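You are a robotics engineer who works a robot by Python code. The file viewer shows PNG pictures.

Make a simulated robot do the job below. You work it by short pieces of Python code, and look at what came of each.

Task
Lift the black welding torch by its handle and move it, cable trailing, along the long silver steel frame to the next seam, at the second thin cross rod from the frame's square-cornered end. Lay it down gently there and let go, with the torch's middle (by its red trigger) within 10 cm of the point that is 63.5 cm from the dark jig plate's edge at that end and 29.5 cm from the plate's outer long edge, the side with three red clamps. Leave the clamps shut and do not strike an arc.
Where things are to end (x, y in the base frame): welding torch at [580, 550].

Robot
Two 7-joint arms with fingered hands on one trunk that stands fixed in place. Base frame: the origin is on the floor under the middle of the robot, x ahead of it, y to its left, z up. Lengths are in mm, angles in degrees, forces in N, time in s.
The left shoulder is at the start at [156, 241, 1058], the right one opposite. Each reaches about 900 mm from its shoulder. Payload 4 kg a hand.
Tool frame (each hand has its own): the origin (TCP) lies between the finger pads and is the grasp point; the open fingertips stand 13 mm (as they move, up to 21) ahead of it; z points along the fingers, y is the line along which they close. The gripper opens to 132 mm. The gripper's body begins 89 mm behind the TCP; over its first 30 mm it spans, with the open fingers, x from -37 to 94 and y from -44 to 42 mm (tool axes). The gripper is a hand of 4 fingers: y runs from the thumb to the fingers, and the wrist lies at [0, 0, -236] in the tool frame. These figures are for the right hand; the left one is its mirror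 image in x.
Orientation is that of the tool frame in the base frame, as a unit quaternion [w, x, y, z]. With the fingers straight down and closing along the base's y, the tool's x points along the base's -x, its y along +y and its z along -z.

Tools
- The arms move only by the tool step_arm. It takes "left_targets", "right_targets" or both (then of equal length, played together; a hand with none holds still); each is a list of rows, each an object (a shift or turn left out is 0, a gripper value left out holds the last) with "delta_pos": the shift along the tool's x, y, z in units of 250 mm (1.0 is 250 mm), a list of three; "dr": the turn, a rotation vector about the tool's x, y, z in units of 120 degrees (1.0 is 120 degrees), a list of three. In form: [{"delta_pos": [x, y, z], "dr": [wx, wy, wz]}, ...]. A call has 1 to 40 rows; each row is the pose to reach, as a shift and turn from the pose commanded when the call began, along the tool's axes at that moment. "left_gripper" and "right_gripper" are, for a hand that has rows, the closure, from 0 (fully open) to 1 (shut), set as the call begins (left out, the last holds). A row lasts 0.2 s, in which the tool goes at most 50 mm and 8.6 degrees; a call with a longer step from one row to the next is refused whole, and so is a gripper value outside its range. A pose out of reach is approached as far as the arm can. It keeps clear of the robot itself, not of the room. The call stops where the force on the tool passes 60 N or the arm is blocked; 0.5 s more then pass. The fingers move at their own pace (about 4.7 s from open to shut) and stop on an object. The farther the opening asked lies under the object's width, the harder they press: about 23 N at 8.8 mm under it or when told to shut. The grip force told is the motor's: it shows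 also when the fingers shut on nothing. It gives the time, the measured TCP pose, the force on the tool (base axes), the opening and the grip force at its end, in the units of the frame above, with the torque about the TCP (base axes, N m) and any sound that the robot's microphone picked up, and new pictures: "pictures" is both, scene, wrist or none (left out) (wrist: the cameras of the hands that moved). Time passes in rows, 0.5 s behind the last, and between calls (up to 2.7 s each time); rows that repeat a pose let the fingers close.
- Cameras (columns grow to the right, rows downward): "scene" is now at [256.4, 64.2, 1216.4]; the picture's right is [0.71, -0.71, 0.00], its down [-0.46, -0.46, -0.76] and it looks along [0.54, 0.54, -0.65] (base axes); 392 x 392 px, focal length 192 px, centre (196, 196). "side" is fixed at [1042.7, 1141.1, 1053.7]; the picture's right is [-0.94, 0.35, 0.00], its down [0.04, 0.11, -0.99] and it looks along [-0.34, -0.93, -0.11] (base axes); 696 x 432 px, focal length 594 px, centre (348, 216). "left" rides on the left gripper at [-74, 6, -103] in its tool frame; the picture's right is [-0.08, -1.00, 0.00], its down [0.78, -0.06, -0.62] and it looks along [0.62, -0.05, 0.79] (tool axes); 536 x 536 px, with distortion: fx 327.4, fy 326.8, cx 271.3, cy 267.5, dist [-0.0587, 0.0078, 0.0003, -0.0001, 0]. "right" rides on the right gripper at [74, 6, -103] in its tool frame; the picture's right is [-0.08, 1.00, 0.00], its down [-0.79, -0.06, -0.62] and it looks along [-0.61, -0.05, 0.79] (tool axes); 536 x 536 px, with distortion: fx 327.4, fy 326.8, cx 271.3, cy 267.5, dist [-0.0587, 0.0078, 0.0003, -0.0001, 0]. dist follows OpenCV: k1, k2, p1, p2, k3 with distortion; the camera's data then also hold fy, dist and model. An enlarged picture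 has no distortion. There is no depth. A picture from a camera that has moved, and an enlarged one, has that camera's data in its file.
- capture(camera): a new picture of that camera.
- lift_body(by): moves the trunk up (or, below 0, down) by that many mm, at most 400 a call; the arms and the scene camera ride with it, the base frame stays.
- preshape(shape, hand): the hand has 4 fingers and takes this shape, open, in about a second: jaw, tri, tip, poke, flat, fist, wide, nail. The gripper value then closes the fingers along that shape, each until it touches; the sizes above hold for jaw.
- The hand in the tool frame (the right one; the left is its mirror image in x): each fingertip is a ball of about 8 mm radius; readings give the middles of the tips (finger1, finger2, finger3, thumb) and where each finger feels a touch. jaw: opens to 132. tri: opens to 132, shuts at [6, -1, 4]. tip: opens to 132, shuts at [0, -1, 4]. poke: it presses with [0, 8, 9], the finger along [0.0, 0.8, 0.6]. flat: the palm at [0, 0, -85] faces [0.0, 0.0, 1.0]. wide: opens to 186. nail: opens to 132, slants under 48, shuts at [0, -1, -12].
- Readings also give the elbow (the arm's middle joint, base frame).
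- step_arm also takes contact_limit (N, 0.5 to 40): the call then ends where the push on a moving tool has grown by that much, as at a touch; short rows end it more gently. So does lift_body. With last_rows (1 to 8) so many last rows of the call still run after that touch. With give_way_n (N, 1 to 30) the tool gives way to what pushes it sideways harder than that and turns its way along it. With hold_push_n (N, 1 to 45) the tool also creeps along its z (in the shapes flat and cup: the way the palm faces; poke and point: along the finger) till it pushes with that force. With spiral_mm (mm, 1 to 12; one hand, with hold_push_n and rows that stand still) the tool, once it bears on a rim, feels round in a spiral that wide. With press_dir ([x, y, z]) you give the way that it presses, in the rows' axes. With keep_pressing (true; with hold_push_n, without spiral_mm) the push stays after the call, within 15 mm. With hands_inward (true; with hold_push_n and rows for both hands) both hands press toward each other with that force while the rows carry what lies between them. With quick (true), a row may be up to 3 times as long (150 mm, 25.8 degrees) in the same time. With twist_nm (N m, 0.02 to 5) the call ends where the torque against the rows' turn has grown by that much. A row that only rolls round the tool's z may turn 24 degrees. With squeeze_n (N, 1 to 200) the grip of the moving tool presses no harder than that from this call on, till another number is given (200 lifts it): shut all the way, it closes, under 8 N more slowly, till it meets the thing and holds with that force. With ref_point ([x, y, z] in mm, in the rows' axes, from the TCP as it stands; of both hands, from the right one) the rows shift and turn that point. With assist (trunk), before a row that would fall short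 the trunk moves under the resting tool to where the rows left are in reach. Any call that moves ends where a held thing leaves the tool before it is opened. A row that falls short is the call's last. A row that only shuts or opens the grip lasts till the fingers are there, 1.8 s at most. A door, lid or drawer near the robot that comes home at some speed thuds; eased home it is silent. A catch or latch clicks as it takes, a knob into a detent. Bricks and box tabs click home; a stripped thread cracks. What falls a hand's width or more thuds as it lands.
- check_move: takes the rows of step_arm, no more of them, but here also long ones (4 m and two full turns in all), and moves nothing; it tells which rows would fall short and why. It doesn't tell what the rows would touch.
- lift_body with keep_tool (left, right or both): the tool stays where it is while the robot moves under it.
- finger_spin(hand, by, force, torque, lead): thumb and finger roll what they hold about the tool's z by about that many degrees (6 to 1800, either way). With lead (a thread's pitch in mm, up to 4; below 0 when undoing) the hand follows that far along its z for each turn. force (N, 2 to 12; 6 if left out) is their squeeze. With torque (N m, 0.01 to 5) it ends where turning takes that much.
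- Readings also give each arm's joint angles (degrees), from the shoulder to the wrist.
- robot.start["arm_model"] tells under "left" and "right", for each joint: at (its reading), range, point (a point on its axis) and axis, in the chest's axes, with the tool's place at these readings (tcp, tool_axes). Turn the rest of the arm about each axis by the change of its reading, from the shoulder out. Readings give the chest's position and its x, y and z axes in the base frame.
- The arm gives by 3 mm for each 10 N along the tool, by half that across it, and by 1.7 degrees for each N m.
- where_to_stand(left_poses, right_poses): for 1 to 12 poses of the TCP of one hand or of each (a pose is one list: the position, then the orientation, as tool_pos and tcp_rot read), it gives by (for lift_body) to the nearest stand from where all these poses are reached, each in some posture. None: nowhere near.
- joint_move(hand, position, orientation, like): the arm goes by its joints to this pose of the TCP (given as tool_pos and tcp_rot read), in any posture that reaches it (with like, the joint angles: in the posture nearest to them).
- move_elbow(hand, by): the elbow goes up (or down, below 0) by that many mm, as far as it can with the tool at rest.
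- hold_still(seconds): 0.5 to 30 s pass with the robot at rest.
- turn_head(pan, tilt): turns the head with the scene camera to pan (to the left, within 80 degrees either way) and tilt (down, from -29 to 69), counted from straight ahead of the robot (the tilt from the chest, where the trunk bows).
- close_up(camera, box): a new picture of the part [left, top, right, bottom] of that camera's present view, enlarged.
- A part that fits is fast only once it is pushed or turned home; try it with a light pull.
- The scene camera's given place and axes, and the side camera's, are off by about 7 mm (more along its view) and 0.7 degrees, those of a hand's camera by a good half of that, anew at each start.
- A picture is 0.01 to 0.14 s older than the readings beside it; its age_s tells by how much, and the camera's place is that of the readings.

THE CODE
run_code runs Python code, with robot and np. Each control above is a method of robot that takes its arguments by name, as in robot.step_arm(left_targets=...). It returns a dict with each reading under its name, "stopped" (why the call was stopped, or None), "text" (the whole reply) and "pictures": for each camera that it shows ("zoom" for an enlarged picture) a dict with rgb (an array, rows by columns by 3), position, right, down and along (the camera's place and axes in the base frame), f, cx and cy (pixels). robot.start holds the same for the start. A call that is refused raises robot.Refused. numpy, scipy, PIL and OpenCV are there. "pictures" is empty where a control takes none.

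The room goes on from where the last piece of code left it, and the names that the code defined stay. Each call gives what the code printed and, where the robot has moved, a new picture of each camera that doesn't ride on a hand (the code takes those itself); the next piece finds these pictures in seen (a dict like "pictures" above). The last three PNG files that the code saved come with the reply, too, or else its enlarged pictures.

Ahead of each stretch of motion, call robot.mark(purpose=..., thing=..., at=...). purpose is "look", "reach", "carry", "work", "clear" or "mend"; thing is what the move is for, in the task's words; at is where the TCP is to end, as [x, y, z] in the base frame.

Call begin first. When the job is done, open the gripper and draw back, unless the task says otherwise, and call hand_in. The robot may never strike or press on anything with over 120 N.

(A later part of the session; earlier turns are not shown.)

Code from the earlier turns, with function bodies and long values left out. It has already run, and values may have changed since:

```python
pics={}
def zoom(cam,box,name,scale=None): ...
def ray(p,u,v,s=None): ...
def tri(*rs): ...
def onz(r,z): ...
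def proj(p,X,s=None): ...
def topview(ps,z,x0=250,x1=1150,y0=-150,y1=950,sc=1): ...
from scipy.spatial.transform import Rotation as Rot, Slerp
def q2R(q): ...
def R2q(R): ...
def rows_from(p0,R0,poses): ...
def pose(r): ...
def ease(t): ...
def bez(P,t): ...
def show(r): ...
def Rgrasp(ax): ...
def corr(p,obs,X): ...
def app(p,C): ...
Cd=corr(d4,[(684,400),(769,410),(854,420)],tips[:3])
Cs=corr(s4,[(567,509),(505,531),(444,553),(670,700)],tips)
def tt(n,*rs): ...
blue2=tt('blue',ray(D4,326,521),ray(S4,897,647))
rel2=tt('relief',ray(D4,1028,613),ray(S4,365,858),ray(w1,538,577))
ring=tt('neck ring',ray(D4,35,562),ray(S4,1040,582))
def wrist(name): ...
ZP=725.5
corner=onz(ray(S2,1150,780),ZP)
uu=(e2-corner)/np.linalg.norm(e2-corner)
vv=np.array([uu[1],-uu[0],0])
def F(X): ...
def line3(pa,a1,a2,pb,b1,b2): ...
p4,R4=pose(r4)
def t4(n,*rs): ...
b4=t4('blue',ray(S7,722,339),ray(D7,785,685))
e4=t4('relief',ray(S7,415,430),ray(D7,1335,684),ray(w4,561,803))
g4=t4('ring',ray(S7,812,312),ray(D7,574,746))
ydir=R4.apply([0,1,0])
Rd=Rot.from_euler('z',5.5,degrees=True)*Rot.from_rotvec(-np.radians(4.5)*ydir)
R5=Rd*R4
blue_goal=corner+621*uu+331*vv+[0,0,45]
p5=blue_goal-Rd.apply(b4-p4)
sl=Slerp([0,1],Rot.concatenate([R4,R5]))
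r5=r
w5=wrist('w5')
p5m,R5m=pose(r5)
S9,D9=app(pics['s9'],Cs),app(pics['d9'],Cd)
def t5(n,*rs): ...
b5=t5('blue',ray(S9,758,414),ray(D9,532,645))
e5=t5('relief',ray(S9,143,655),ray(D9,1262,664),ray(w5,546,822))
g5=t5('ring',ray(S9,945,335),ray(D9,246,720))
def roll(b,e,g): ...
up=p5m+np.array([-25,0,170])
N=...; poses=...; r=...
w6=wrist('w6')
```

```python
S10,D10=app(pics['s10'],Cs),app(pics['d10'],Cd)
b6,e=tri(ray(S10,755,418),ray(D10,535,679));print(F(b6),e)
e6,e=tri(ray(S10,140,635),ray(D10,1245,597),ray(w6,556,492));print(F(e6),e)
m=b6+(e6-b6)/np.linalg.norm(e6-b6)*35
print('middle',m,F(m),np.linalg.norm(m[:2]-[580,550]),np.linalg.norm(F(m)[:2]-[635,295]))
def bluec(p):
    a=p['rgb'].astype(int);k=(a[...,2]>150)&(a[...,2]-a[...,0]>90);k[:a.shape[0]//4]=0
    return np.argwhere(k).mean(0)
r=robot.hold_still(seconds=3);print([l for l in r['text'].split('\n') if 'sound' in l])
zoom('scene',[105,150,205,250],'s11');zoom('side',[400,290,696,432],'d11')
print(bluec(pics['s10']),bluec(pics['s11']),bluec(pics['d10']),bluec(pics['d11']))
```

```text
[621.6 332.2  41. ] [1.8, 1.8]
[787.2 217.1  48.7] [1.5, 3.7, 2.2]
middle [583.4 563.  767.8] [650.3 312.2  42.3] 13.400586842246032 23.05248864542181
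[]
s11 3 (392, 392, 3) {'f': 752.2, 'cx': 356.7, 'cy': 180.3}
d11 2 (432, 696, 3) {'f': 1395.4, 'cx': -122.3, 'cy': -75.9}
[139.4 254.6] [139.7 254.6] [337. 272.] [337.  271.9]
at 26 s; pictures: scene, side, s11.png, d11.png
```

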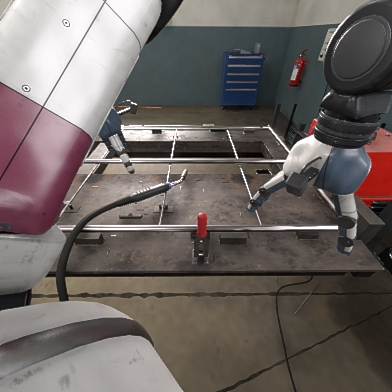

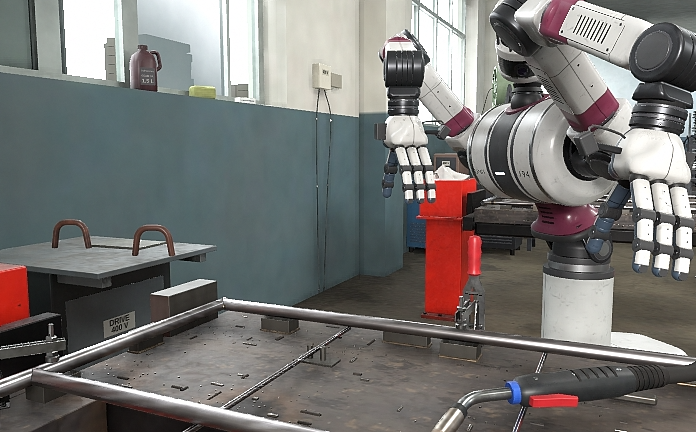

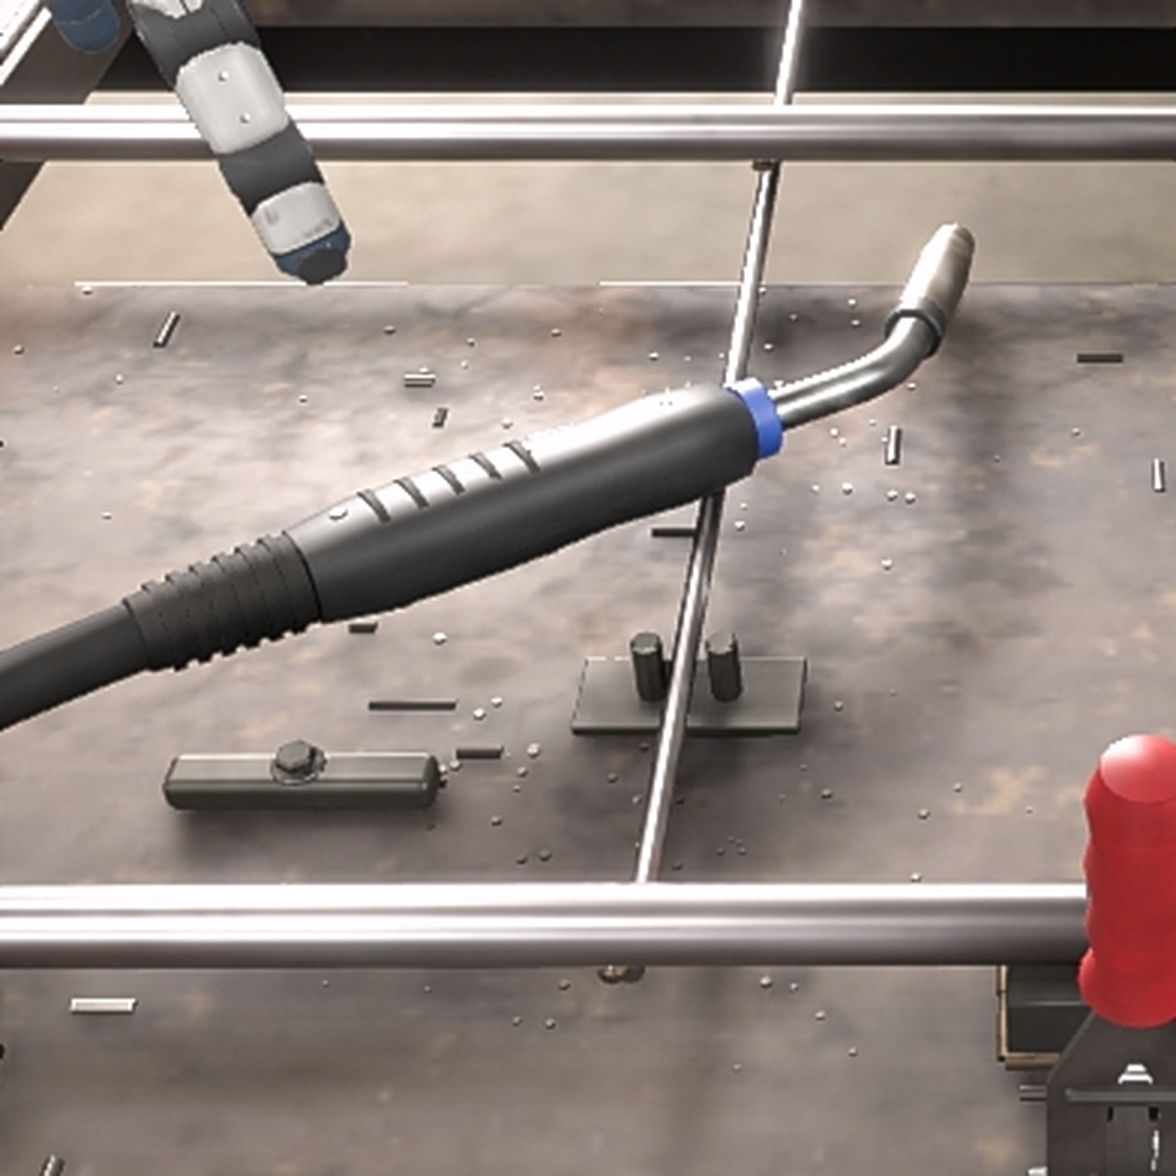

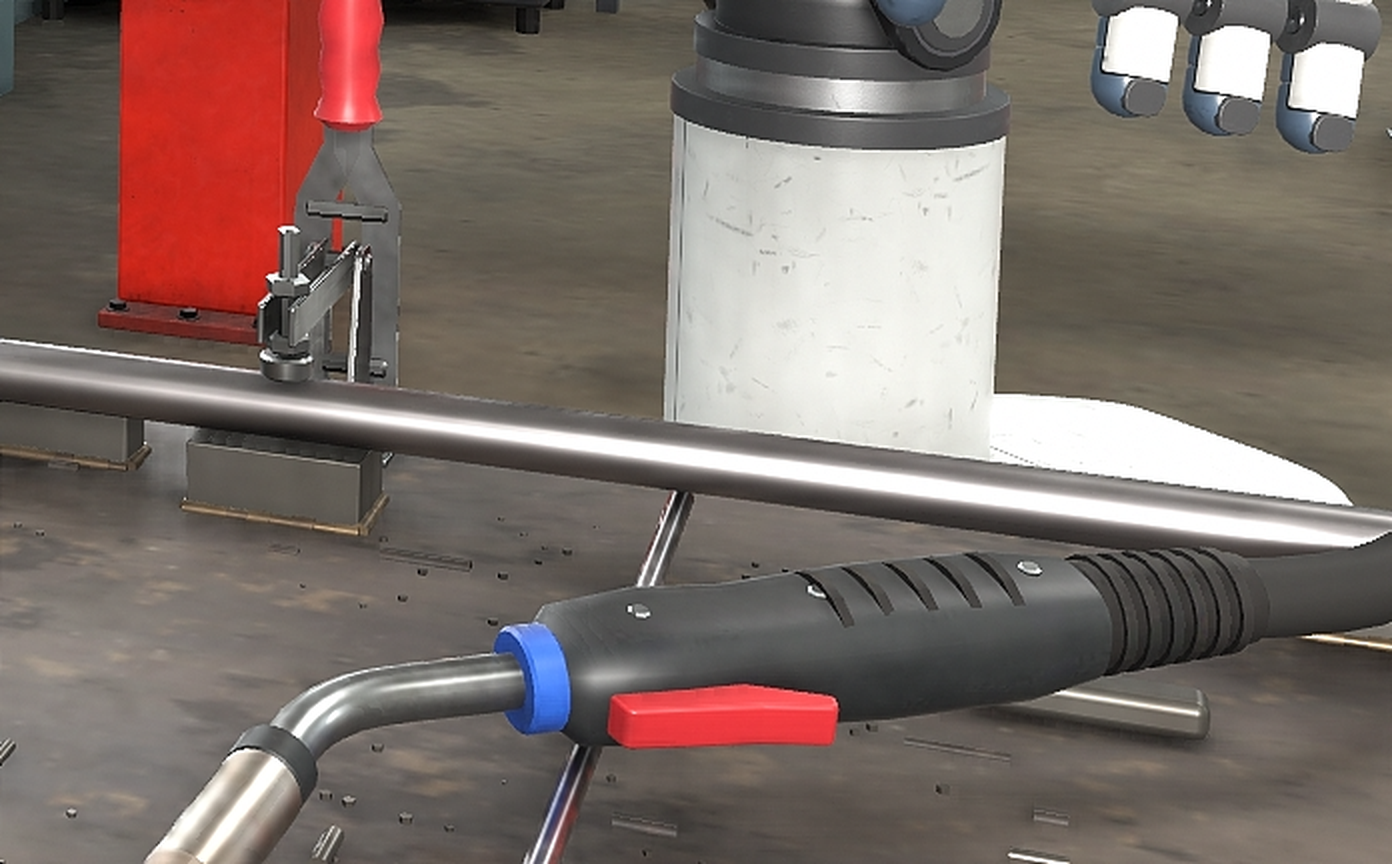

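Request:
hand_in()

```text
Handed in.
```

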